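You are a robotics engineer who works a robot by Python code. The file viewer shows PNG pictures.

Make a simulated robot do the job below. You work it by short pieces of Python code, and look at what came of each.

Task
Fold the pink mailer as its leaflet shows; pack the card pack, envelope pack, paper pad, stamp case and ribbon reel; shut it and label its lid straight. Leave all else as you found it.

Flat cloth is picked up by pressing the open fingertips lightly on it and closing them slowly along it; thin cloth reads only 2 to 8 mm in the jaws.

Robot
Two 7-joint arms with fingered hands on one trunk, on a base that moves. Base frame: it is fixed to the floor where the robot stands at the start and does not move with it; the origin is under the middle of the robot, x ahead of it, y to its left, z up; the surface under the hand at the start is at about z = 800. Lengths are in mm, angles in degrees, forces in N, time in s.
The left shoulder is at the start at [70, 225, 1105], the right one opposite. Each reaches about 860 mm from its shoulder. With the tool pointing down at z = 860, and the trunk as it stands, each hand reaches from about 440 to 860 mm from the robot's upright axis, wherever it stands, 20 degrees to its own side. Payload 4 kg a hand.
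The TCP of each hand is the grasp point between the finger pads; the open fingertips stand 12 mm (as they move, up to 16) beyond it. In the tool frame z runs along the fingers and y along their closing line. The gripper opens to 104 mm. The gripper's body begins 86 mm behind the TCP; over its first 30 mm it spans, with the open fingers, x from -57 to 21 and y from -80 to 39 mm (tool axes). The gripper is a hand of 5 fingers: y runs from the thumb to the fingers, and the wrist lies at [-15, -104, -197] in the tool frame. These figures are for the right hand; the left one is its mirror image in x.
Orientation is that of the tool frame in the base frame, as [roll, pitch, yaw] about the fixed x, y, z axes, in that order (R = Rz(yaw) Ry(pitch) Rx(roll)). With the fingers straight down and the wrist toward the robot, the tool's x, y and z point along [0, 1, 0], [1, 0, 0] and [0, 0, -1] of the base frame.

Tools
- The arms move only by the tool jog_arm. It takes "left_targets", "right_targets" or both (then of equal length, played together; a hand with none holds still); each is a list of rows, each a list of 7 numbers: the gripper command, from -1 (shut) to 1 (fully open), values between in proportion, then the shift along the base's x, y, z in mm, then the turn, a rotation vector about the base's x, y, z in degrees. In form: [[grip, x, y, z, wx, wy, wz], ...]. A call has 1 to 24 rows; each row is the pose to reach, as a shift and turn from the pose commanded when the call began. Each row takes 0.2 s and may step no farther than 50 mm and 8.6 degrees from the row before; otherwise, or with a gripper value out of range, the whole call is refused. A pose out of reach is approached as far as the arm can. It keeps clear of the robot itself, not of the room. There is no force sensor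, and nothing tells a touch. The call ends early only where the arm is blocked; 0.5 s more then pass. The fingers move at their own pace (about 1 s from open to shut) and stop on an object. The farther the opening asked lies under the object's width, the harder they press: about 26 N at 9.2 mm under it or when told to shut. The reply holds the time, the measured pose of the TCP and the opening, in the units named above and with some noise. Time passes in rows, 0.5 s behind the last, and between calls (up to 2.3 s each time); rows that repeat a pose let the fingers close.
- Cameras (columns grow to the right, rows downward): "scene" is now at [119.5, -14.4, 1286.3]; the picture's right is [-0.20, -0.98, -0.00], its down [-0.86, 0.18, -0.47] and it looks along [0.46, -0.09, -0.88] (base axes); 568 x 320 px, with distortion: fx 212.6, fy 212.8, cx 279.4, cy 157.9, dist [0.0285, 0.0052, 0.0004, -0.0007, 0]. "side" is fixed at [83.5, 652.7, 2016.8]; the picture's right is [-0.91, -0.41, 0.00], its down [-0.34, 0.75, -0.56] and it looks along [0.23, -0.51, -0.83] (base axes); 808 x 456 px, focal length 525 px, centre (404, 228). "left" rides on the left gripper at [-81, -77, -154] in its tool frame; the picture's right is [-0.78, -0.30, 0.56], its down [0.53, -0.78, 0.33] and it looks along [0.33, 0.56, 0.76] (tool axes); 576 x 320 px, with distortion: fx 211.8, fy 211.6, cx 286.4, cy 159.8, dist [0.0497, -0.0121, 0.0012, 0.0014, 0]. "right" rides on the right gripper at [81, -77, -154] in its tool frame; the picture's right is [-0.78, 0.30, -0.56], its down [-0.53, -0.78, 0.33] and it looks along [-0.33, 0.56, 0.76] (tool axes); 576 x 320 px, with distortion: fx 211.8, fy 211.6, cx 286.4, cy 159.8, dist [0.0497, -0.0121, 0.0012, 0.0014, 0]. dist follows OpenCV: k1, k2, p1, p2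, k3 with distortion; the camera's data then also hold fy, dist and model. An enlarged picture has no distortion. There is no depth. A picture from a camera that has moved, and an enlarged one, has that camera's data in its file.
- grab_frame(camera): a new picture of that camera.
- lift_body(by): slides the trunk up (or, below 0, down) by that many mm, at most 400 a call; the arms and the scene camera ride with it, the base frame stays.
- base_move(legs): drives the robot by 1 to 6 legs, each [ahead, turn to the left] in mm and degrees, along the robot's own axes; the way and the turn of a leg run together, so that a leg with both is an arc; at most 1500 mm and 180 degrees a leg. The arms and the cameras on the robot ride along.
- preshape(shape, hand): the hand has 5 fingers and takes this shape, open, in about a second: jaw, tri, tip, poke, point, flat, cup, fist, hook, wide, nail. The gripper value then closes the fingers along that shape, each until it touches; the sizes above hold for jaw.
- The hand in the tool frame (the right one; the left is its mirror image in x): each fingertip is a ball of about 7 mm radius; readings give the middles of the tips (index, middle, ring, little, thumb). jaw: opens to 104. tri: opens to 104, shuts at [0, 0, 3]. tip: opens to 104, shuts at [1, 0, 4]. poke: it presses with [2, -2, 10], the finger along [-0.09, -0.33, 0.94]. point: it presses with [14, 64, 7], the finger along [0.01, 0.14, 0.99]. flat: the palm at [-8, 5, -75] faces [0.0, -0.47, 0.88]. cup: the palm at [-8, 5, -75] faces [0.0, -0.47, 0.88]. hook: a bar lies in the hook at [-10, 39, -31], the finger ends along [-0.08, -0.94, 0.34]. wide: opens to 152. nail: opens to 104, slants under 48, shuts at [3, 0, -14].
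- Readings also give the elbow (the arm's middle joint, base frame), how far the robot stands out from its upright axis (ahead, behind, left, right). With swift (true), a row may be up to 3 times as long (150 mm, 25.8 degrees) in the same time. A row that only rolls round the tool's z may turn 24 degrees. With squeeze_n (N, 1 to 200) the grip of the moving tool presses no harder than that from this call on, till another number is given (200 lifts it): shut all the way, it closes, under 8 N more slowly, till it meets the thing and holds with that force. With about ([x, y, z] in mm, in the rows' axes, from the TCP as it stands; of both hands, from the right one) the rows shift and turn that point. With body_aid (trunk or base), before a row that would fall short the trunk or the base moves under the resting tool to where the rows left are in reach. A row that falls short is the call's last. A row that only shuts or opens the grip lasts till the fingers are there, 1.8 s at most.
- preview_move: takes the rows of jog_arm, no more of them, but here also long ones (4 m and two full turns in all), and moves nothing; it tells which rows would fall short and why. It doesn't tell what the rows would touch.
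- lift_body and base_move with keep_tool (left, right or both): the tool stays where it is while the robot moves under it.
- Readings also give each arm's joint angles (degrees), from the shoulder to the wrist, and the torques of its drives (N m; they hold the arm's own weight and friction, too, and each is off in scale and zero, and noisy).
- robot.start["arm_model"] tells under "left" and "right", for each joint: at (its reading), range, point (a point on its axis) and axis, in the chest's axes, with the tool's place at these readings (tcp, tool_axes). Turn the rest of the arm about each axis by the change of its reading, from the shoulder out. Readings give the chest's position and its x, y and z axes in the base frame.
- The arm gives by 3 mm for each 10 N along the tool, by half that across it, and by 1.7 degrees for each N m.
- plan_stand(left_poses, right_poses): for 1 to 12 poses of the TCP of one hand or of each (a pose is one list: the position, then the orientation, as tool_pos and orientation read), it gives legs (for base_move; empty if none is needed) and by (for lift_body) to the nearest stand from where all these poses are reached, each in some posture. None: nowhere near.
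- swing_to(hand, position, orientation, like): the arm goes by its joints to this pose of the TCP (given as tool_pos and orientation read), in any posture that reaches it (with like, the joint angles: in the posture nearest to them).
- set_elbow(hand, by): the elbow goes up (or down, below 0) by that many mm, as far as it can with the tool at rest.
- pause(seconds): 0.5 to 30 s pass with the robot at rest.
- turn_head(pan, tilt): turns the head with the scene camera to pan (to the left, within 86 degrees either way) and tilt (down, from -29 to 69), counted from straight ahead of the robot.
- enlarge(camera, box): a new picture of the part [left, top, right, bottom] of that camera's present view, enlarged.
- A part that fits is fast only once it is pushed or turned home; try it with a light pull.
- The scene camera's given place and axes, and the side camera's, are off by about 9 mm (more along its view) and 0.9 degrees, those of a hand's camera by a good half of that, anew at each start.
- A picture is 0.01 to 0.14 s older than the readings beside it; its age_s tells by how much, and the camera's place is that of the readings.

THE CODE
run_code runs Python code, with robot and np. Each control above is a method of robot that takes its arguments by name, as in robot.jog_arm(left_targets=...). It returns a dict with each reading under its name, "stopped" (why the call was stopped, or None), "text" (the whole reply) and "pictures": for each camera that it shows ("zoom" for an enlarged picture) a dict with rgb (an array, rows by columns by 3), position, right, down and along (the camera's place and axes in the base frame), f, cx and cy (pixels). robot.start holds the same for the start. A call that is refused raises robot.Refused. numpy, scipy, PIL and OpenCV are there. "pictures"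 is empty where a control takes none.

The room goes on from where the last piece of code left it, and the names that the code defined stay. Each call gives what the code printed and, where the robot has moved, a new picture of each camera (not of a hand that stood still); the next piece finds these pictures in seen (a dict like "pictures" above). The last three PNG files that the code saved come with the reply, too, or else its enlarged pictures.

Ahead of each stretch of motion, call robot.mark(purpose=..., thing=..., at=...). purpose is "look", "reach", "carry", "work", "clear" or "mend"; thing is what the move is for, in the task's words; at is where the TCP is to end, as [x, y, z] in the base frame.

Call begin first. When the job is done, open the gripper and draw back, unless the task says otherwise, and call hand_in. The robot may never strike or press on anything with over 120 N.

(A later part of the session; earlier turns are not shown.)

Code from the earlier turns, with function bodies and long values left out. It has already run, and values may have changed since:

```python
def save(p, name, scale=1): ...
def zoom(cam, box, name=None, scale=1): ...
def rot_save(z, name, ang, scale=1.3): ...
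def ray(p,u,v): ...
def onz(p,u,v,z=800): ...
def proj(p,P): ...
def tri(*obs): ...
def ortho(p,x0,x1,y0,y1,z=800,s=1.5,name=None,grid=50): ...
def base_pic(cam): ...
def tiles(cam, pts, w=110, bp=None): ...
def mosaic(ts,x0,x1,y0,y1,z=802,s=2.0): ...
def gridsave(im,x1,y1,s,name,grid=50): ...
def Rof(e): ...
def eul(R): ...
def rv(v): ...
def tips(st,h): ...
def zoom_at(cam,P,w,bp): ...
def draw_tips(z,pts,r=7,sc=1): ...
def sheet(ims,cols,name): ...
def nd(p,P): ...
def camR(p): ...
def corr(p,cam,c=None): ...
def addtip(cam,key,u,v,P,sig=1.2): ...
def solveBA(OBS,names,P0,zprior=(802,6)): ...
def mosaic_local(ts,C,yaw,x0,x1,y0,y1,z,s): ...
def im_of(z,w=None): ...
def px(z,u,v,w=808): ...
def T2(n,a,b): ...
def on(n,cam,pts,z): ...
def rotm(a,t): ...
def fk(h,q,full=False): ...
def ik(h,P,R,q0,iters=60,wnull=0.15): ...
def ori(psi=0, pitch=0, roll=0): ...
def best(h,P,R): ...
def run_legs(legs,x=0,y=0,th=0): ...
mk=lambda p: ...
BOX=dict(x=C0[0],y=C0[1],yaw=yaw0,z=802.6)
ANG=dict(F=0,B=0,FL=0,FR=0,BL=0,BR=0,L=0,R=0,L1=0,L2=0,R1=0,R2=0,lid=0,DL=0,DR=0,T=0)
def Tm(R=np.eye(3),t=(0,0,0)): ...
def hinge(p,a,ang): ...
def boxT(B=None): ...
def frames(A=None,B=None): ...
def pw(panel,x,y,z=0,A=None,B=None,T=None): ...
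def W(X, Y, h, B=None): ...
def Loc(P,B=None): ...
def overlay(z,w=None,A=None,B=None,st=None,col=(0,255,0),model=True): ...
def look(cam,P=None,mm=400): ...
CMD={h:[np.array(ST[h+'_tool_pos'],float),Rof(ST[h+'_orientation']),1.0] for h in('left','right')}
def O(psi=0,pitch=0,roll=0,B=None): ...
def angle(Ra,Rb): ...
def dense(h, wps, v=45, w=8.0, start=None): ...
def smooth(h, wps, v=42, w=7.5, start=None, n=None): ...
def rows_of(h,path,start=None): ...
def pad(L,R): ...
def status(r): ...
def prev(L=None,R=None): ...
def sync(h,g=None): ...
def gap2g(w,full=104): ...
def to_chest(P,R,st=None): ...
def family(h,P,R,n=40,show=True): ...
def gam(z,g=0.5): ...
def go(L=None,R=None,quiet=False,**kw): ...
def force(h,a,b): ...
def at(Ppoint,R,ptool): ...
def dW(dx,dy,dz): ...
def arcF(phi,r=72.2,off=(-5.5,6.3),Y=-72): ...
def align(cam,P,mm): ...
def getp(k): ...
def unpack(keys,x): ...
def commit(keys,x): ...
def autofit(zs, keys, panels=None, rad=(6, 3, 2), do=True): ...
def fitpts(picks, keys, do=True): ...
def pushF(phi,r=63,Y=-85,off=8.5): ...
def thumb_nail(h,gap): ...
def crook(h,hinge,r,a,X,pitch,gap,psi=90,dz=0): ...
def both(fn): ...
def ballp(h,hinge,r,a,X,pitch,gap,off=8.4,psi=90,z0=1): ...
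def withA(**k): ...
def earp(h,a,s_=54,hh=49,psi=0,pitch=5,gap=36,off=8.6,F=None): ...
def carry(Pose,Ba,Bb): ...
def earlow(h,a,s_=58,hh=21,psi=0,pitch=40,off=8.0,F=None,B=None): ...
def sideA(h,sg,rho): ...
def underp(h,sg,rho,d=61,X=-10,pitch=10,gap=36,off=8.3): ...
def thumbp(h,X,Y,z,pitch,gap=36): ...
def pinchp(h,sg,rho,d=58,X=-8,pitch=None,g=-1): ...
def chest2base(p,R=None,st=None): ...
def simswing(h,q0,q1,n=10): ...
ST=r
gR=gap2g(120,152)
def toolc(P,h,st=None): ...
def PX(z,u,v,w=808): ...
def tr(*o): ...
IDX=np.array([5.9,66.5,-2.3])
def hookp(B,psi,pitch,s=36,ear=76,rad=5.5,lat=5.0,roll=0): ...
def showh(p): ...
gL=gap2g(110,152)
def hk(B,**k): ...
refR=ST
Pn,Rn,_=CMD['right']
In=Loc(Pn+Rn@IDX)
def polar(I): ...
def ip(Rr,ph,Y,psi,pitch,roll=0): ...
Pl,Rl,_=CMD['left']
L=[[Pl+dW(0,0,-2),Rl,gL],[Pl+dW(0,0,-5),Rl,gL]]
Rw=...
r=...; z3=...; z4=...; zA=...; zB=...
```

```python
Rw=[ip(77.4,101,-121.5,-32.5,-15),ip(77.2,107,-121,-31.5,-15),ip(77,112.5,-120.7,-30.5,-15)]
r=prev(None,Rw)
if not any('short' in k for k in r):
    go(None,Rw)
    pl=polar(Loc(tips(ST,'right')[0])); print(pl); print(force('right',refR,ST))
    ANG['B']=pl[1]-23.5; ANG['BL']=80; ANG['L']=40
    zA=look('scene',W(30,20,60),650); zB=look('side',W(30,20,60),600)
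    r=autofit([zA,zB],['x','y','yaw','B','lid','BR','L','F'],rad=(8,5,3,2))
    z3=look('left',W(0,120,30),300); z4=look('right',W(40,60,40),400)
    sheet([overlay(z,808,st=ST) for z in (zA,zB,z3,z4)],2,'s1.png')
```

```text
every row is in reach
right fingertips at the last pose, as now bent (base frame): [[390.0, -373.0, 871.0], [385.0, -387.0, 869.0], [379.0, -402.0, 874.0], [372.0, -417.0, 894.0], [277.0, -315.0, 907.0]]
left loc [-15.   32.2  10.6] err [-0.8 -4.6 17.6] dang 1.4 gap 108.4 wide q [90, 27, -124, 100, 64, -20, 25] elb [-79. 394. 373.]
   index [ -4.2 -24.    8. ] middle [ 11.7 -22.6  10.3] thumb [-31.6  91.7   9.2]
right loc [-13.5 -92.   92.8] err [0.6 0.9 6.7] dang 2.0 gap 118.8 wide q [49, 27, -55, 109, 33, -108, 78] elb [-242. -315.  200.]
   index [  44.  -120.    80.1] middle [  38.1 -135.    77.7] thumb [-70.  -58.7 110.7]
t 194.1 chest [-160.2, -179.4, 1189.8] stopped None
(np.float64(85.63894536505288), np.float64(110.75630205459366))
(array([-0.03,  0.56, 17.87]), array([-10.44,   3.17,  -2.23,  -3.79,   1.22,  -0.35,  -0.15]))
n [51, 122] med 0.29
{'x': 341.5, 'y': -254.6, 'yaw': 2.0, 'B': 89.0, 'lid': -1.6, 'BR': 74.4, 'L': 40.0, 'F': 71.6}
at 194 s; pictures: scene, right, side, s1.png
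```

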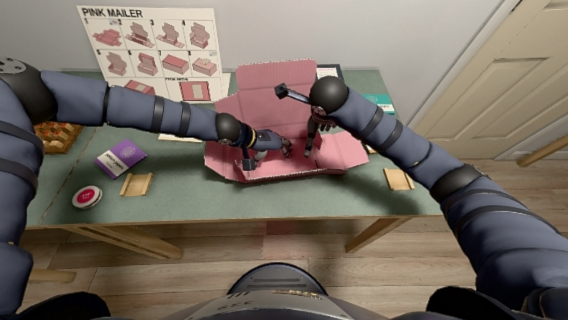

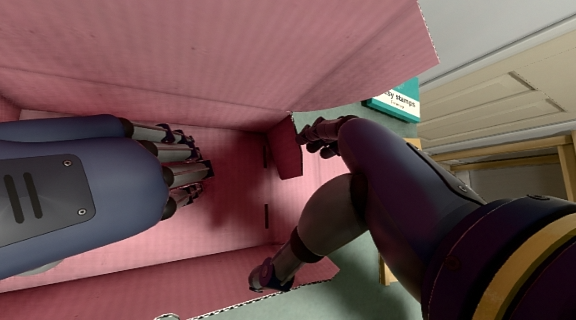

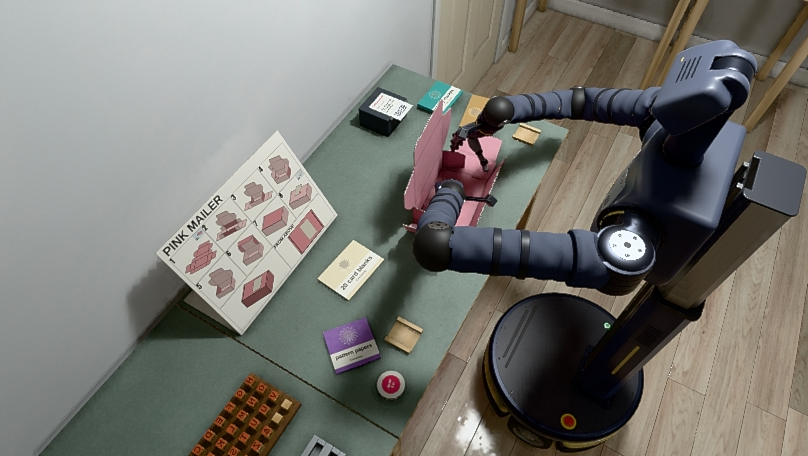

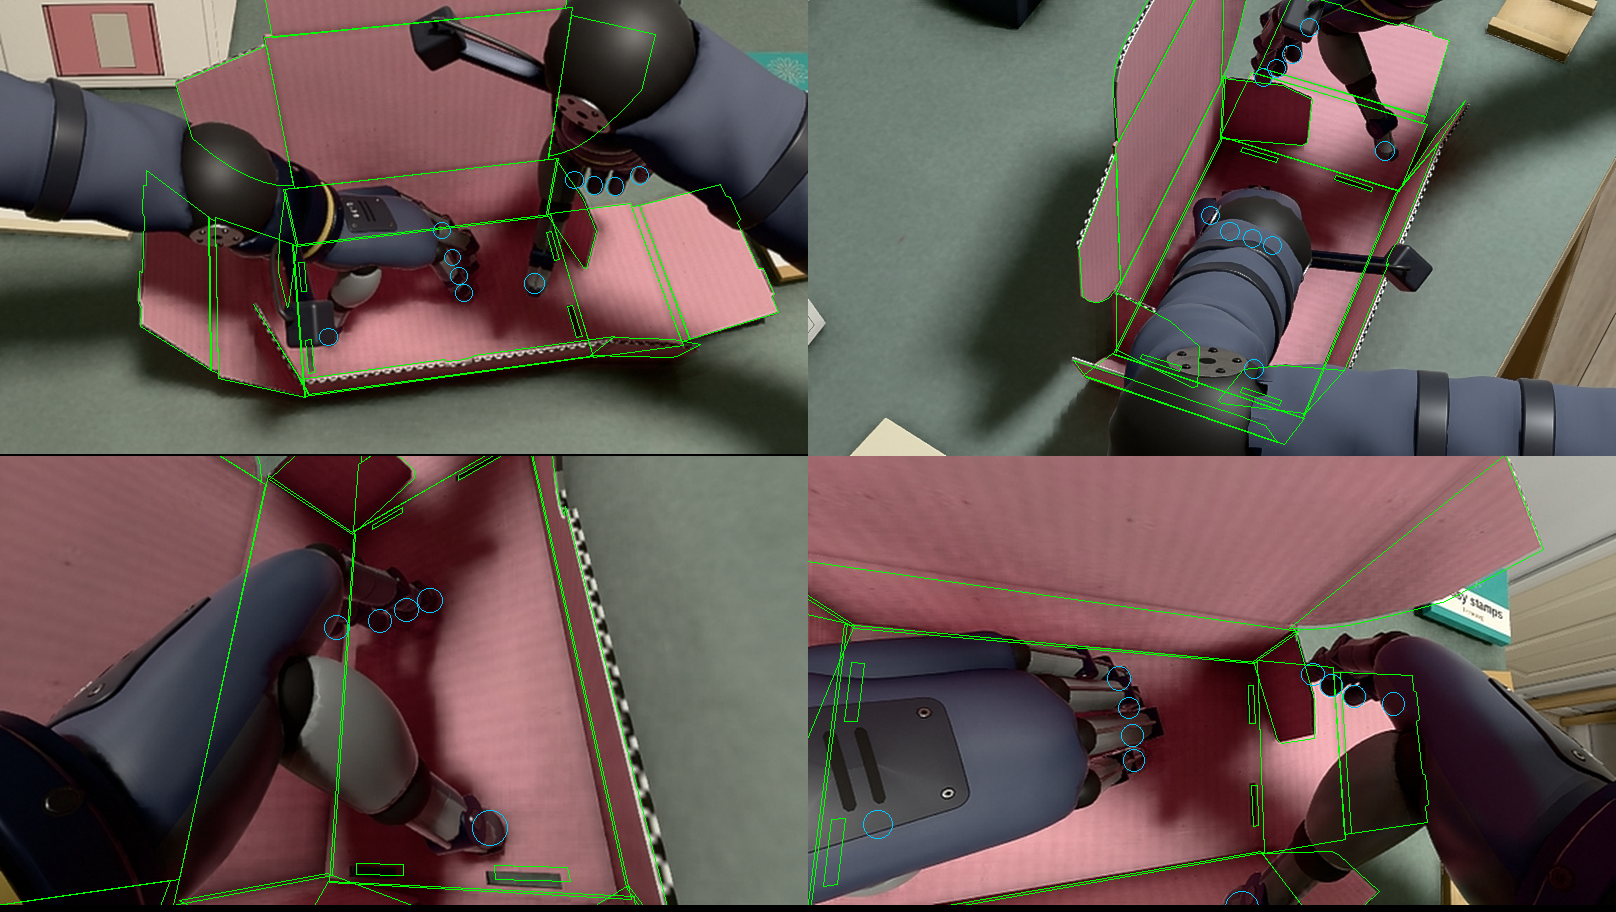

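```python
zc=look('left',W(-20,100,0),160); zd=look('right',W(0,-110,0),200); ze=look('scene',W(0,125,30),220); zf=look('side',W(0,-100,20),260)
sheet([overlay(gam(z,0.6) if isinstance(gam(z,0.6),dict) else z,808,st=ST) for z in (zc,zd,ze,zf)],2,'s1.png')
zg=look('right',W(50,110,40),200); zh=look('side',W(50,130,40),220)
sheet([im_of(gam(z,0.6) if isinstance(gam(z,0.6),dict) else z,808) for z in (zg,zh,ze,zc)],2,'s2.png')
print(type(gam(zc,0.6)))
```

```text
<class 'dict'>
at 194 s; pictures: s1.png, s2.png
```

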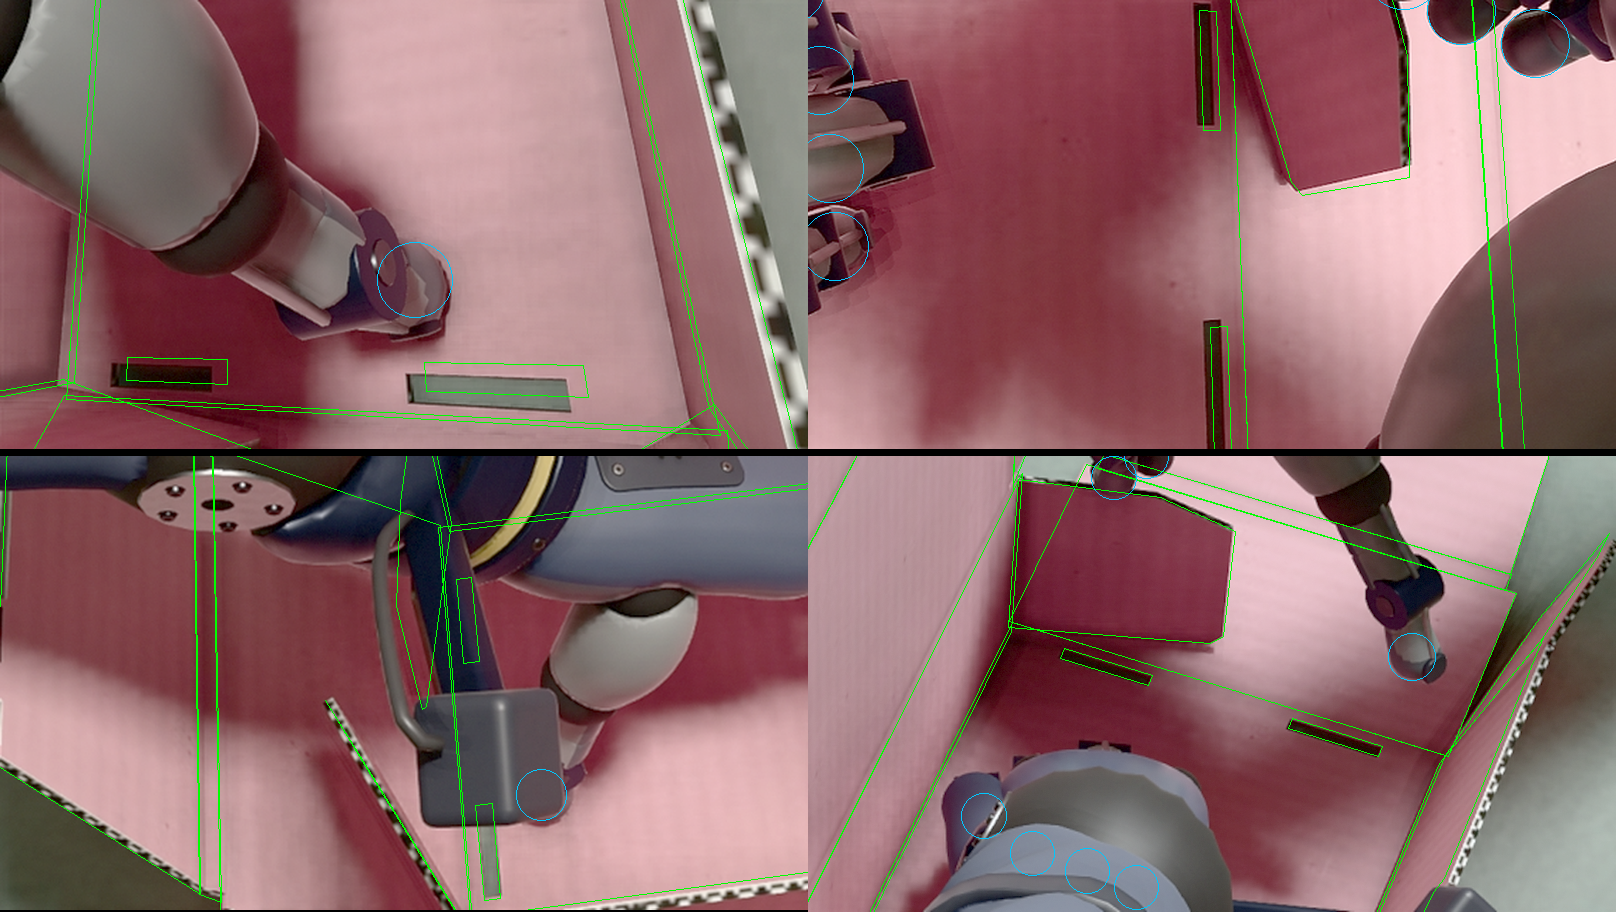

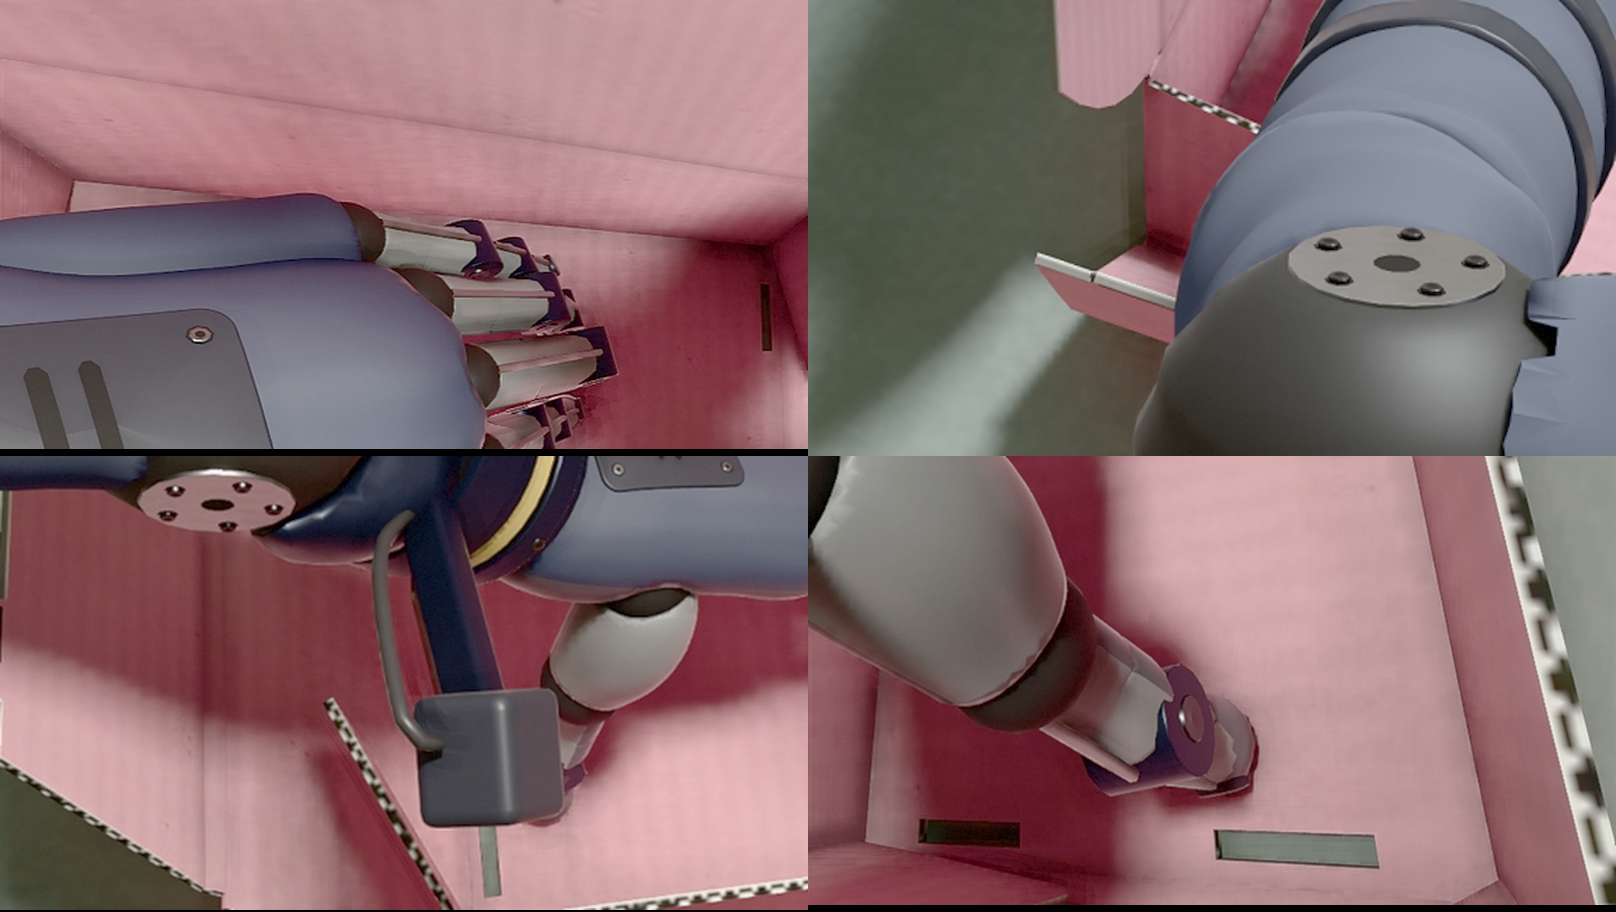

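```python
BOX['x']=342.6; BOX['y']=-253.8; BOX['yaw']=2.0; ANG['F']=70.5; ANG['FL']=63
THL=np.array([0,-53,4.]); g90=gap2g(90,152)
Rq=O(-75,-8)
E=pw('FL',-144.3,153); print(Loc(E))
Pl,Rl,_=CMD['left']; Pr,Rr,_=CMD['right']
Pt=at(E+dW(0,0,24),Rq,THL); print(Loc(Pt))
L=[[Pl,Rl,gL]]+dense('left',[(Pl+dW(0,0,22),Rl,gL,1)])+smooth('left',[(W(-18,42,80),O(-75,-4),g90),(W(-26,56,112),O(-75,-7),g90),(Pt,Rq,g90)],start=[Pl+dW(0,0,22),Rl,gL],n=5)
Rw=[[Pr+dW(0,4,0),Rr,gR]]
r=prev(L,Rw)
if not any('short' in k for k in r):
    robot.mark(purpose='reach',thing='pink mailer front wall',at=Pt.tolist())
    go(L,Rw); print(ST['left_fingertips'])
    zA=look('scene',W(0,20,60),560); zB=look('side',W(20,20,60),560)
    z3=look('left',W(-40,125,70),170); z4=look('right',W(40,-115,60),170)
    sheet([overlay(z,808,st=ST) for z in (zA,zB,z3,z4)],2,'s1.png')
```

```text
[-63.64 130.27  79.13]
[-49.91  79.04  99.72]
every row is in reach
left fingertips at the last pose, as now bent (base frame): [[301.0, -232.0, 889.0], [317.0, -230.0, 890.0], [334.0, -228.0, 892.0], [351.0, -224.0, 913.0], [273.0, -118.0, 909.0]]
right fingertips at the last pose, as now bent (base frame): [[392.0, -369.0, 871.0], [385.0, -383.0, 869.0], [379.0, -398.0, 874.0], [372.0, -413.0, 894.0], [277.0, -311.0, 907.0]]
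left loc [-49.4  79.1 100.6] err [0.5 0.  0.9] dang 0.1 gap 90.5 wide q [107, 32, -126, 115, 83, -32, 18] elb [-95. 424. 463.]
   index [-41.9  28.1  89. ] middle [-25.5  33.   89.7] thumb [-63.3 130.2 105.4]
right loc [ -8.5 -87.8  92.9] err [4.  0.2 6.8] dang 2.1 gap 119.5 wide q [50, 27, -56, 109, 34, -108, 79] elb [-235. -307.  206.]
   index [  51.1 -115.2   80.1] middle [  42.6 -131.4   78.1] thumb [-64.6 -53.7 110.6]
t 196.8 chest [-156.7, -180.4, 1188.5] stopped None
[[-6.1, 52.3, 4.4], [11.0, 51.7, 3.8], [27.9, 53.1, -0.1], [43.0, 50.5, -15.2], [-0.1, -53.1, 2.6]]
at 197 s; pictures: scene, right, left, side, s1.png
```

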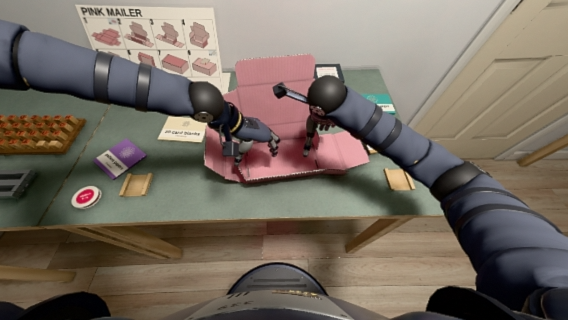

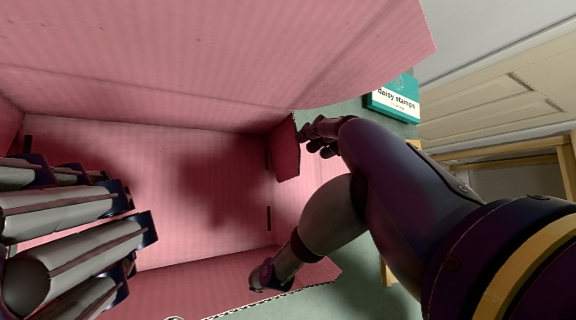

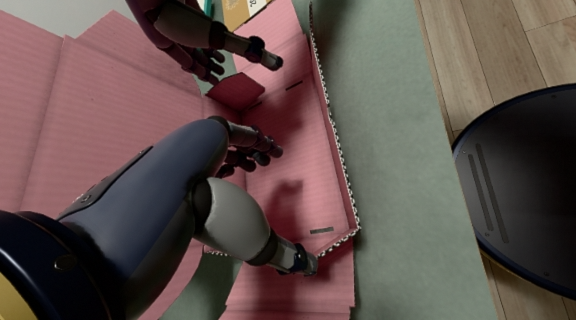

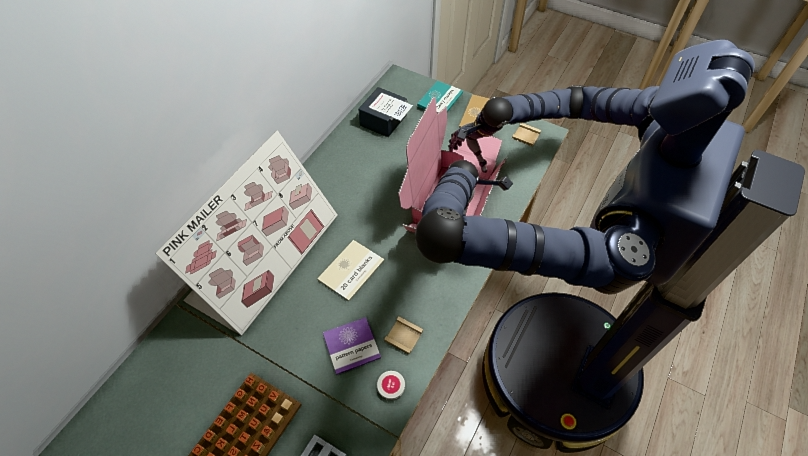

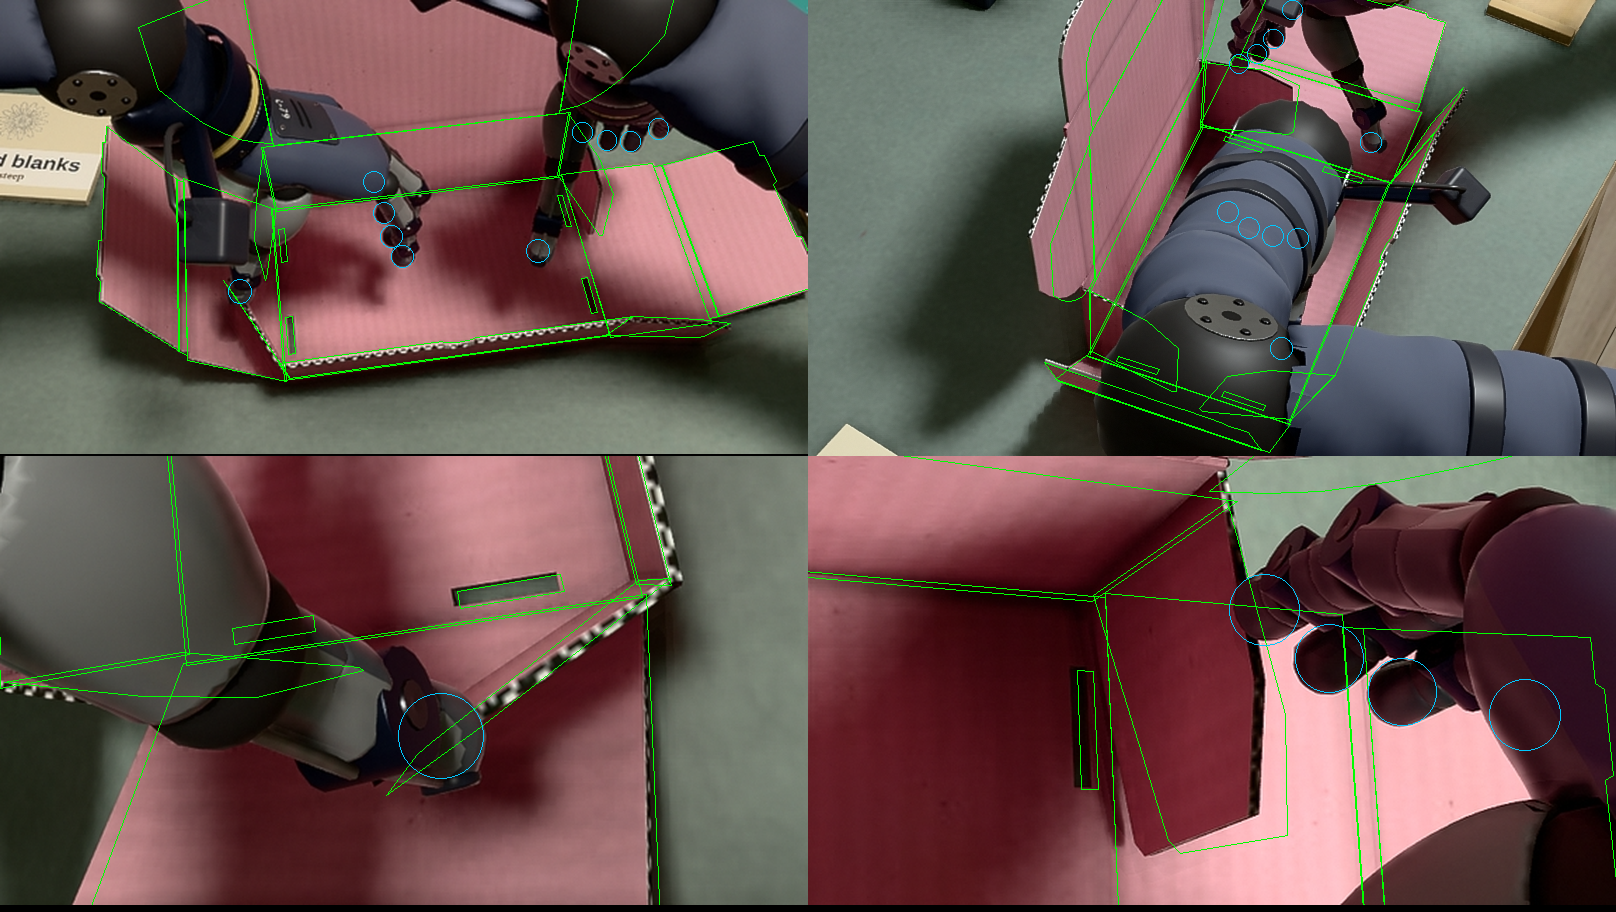

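```python
ANG['B']=85.5; ANG['BR']=80
autofit([zA,zB],['B','lid'],rad=(8,5,3,2))
zs=look('scene',W(-55,120,70),130)
sheet([overlay(gam(zs,0.7),808,st=ST),im_of(gam(zs,0.7),808),im_of(gam(z3,0.7),808),overlay(gam(z4,0.7),808,st=ST)],2,'s1.png')
print(ANG)
```

```text
n [24, 110] med 0.42
{'B': 85.5, 'lid': -2.2}
{'F': 70.5, 'B': np.float64(85.48864739206988), 'FL': 63, 'FR': -9, 'BL': 80, 'BR': 80, 'L': np.float64(40.03158101046055), 'R': 0, 'L1': 12.0, 'L2': 12.0, 'R1': 7, 'R2': np.float64(9.71434464466279), 'lid': np.float64(-2.169745048874545), 'DL': 0, 'DR': 0, 'T': -3}
at 197 s; pictures: s1.png
```

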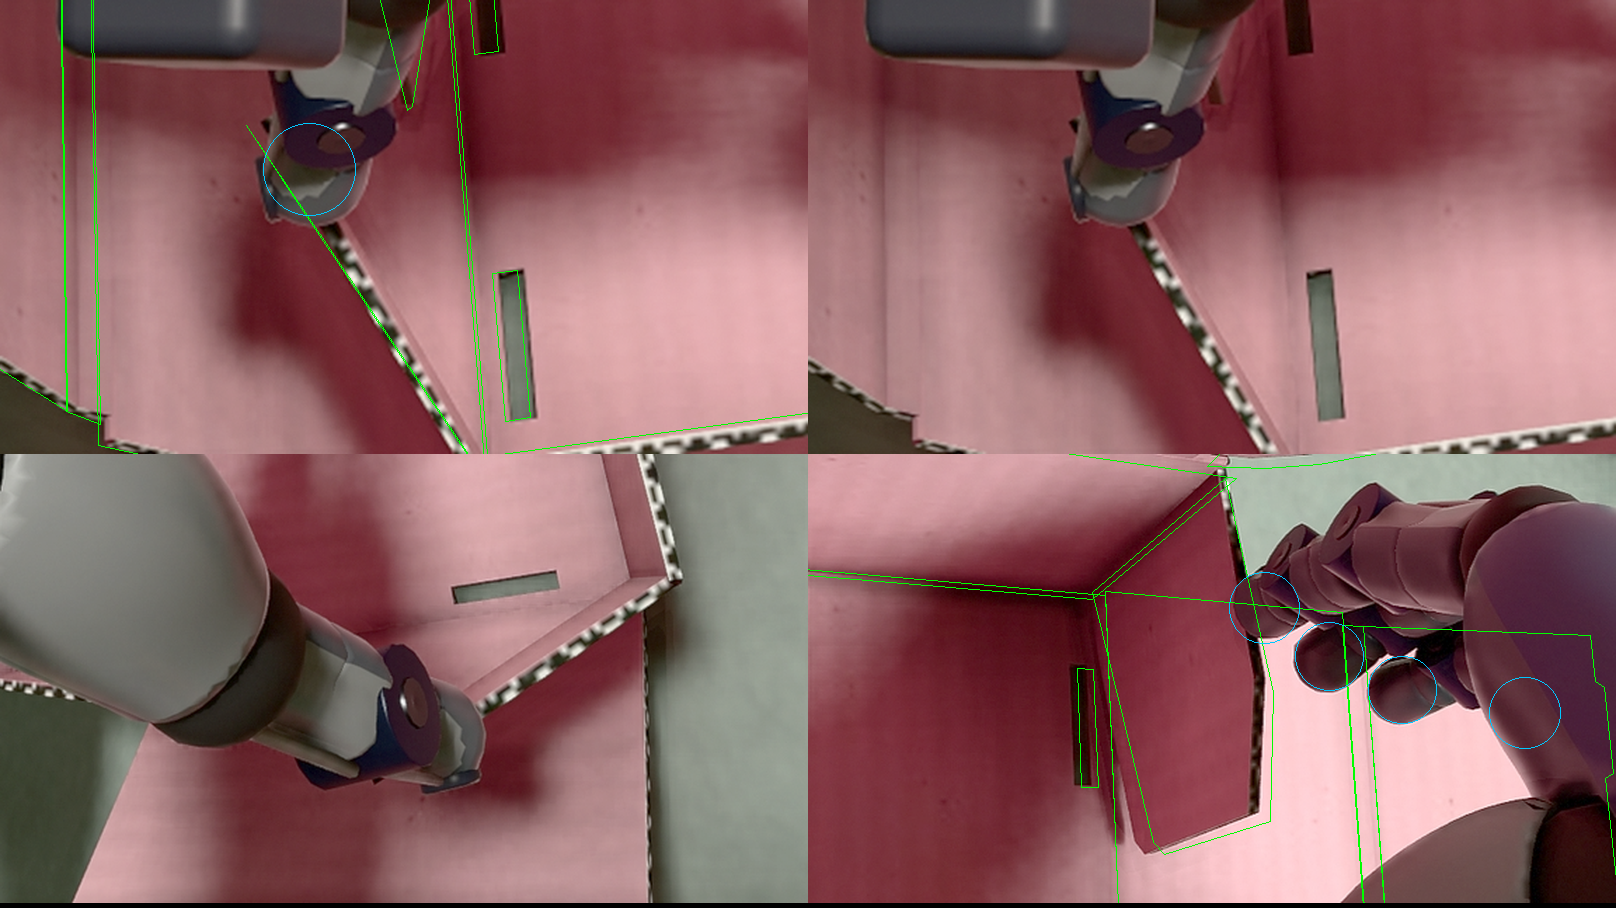

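```python
THL=np.array([0,-53.1,2.8])
def flp(F,FL,rad,s=42,lat=-1.5):
    A=withA(F=F,FL=FL); return [at(pw('FL',-(144.2+rad),113+s,lat,A=A),Rq,THL),Rq,g90]
L=[flp(69.5,65,13),flp(69.5,65,6.5),flp(74,69,4.5),flp(79,74,4),flp(84,79.5,3.5),flp(88,84,3.5),flp(91,86,3)]
for p in L: print(np.round(Loc(p[0]+p[1]@THL),1))
Pr,Rr,_=CMD['right']
Rw=[[Pr+dW(-2,0,0),Rr,gR],[Pr+dW(-4,0,-0.5),Rr,gR]]
r=prev(L,Rw)
if not any('short' in k for k in r):
    robot.mark(purpose='work',thing='pink mailer front wall',at=L[-1][0].tolist())
    ref=ST
    go(L,Rw); print(force('left',ref,ST))
    ANG['F']=89; ANG['FL']=86; ANG['B']=88
    zA=look('scene',W(0,20,60),560); zB=look('side',W(20,20,60),560)
    autofit([zA,zB],['x','y','yaw','B','lid','F','L'],rad=(6,4,3,2))
    z3=look('left',W(-40,110,60),220); z4=look('right',W(0,-100,50),300)
    sheet([overlay(z,808,st=ST) for z in (zA,zB,z3,z4)],2,'s1.png')
```

```text
[-67.9 131.2  92. ]
[-65.6 131.2  85.9]
[-57.3 128.5  83.4]
[-48.9 125.1  81.3]
[-41.  121.1  78.4]
[-35.2 117.9  75.9]
[-31.2 116.4  73.3]
every row is in reach
left fingertips at the last pose, as now bent (base frame): [[332.0, -240.0, 858.0], [348.0, -235.0, 858.0], [364.0, -231.0, 862.0], [379.0, -227.0, 878.0], [307.0, -139.0, 874.0]]
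right fingertips at the last pose, as now bent (base frame): [[389.0, -369.0, 871.0], [381.0, -383.0, 869.0], [375.0, -398.0, 873.0], [368.0, -413.0, 894.0], [273.0, -311.0, 907.0]]
left loc [-17.9  64.3  70.1] err [-0.4 -1.   1.5] dang 0.3 gap 88.8 wide q [100, 29, -122, 105, 86, -33, 10] elb [-81. 408. 429.]
   index [-10.5  13.3  58.2] middle [ 5.9 18.2 58.9] thumb [-31.9 116.5  75.2]
right loc [-15.4 -88.3  91.8] err [ 1.1 -0.3  6.2] dang 1.7 gap 118.5 wide q [50, 27, -56, 110, 34, -109, 80] elb [-241. -309.  200.]
   index [  42.7 -116.1   77.2] middle [  35.7 -131.8   76.5] thumb [-71.5 -54.4 110. ]
t 198.7 chest [-157.4, -180.2, 1186.9] stopped None
(array([ 0.6 , -0.89, -1.48]), array([ 0.65,  0.95, -0.19,  0.54,  0.01,  0.06,  0.03]))
n [99, 92] med 0.24
{'x': 341.7, 'y': -255.1, 'yaw': 1.8, 'B': 90.4, 'lid': -6.8, 'F': 93.7, 'L': 36.2}
at 199 s; pictures: scene, right, left, side, s1.png
```

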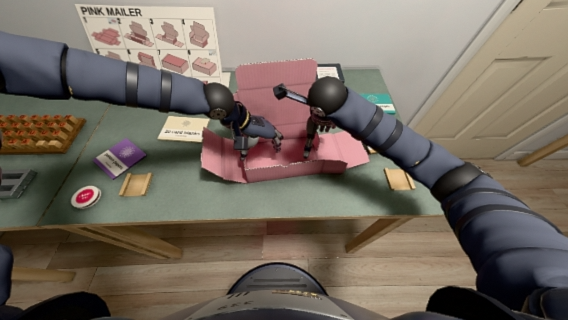

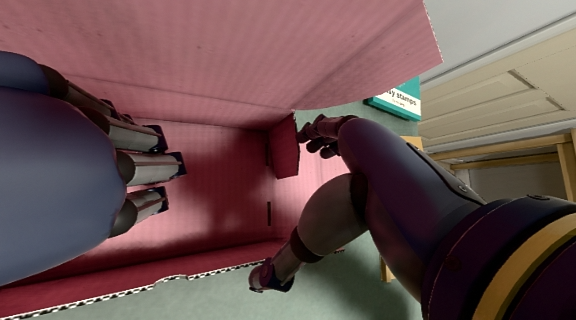

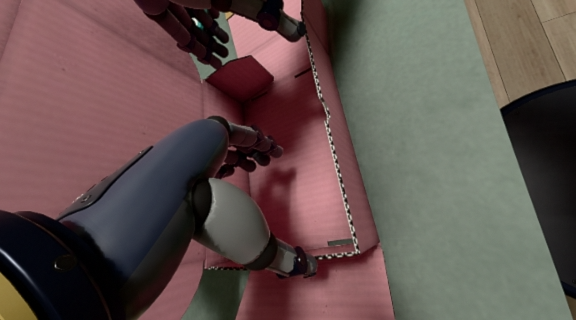

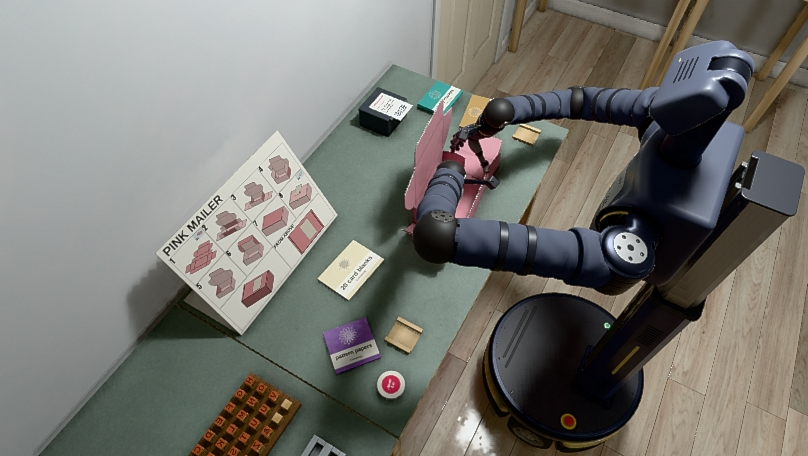

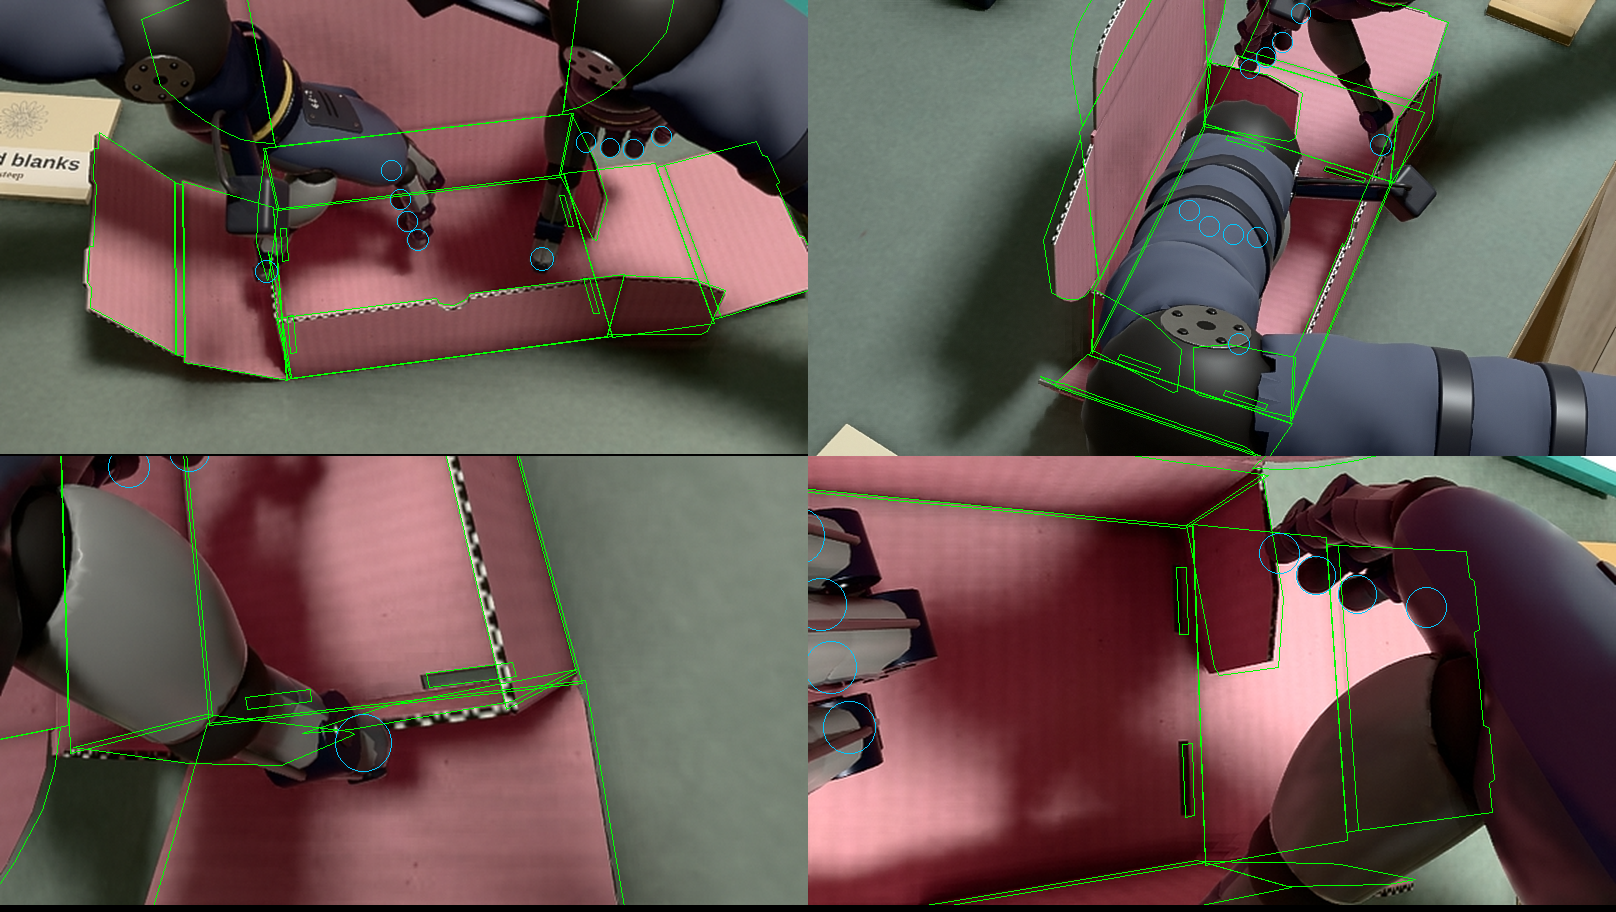

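```python
ANG['lid']=-2
Pr,Rr,_=CMD['right']; Ic=Pr+Rr@IDX
tp=tips(ST,'right'); Ia,Ta=tp[0],tp[4]; print(Loc(Ic),Loc(Ia),Loc(Ta))
def psi_of(R):
    y=boxT()[:3,:3].T@R[:,1]; return np.degrees(np.arctan2(y[1],y[0])), np.degrees(np.arcsin(y[2]))
print(psi_of(Rr))
ps0,pi0=psi_of(Rr)
def rp(psi,pitch,dx,dz):
    R=O(psi,pitch); P=at(Ic+dW(dx,0,dz),R,IDX)
    dR=R@Rr.T; Tn=Ia+dW(dx,0,0)+dR@(Ta-Ia)
    return [P,R,gR],Loc(Tn)
Rw=[]
for psi,pitch in [(-27,-11),(-24,-6),(-23,-1),(-23,3),(-23.5,6)]:
    f=(pitch+15)/21; w,t=rp(psi,pitch,-2.6*f,-1.0*f); Rw.append(w); print(np.round(t,1),np.round(Loc(w[0]+w[1]@np.array([81,-77,-154]))))
r=prev(None,Rw)
```

```text
[  43.56 -114.87   70.64] [  44.09 -114.75   77.18] [-70.34 -53.36 109.97]
(np.float64(-30.73912077233392), np.float64(-14.999999999999996))
[-76.4 -60.1 100.8] [-23.   3. 247.]
[-81.1 -65.8  89.3] [-43.   5. 236.]
[-83.1 -67.7  77.6] [-58.   9. 224.]
[-83.3 -67.9  68.3] [-69.  13. 214.]
[-82.6 -67.   61.3] [-75.  17. 206.]
every row is in reach
right fingertips at the last pose, as now bent (base frame): [[387.0, -369.0, 871.0], [381.0, -385.0, 868.0], [375.0, -400.0, 873.0], [364.0, -412.0, 892.0], [260.0, -325.0, 857.0]]
at 199 s; pictures: scene, side
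```

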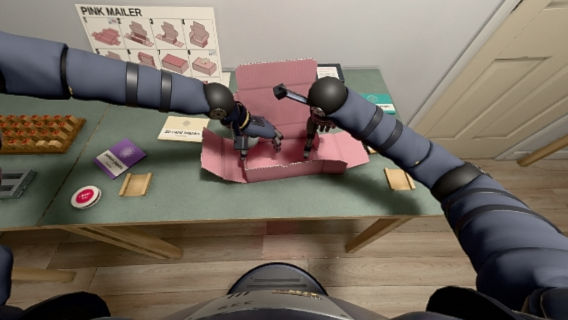

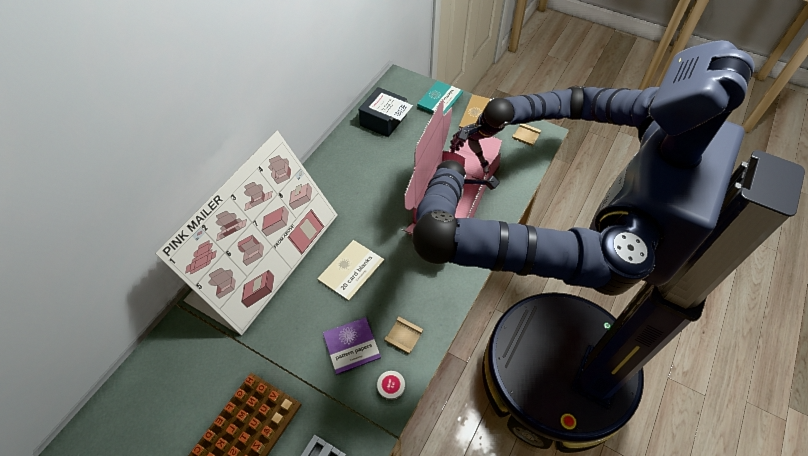

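```python
robot.mark(purpose='work',thing='pink mailer front and back walls',at=Rw[-1][0].tolist())
go(None,Rw)
zA=look('scene',W(0,0,60),560); zB=look('side',W(20,0,60),560)
autofit([zA,zB],['x','y','yaw','B','F'],rad=(6,4,3,2))
z3=look('left',W(-20,-80,60),260); z4=look('right',W(-20,-90,60),300)
sheet([overlay(z,808,st=ST) for z in (zA,zB,z3,z4)],2,'s1.png')
```

```text
left loc [-16.7  67.7  69.4] err [0.1 1.3 0.8] dang 0.4 gap 87.8 wide q [100, 29, -122, 106, 86, -33, 10] elb [-81. 409. 429.]
   index [-9.  16.8 57.4] middle [ 7.3 21.8 58.1] thumb [-30.1 119.2  74.2]
right loc [-20.  -95.2  65.6] err [ 1.8 -1.2  5.2] dang 1.4 gap 119.4 wide q [44, 33, -67, 121, 10, -100, 82] elb [-276. -332.  185.]
   index [  44.4 -115.7   76.6] middle [  37.1 -132.5   74.7] thumb [-81.9 -67.7  59.4]
t 200.7 chest [-155.9, -179.9, 1186.2] stopped None
n [100, 96] med 0.39
{'x': 341.6, 'y': -254.2, 'yaw': 1.9, 'B': 90.5, 'F': 94.0}
at 201 s; pictures: scene, right, side, s1.png
```

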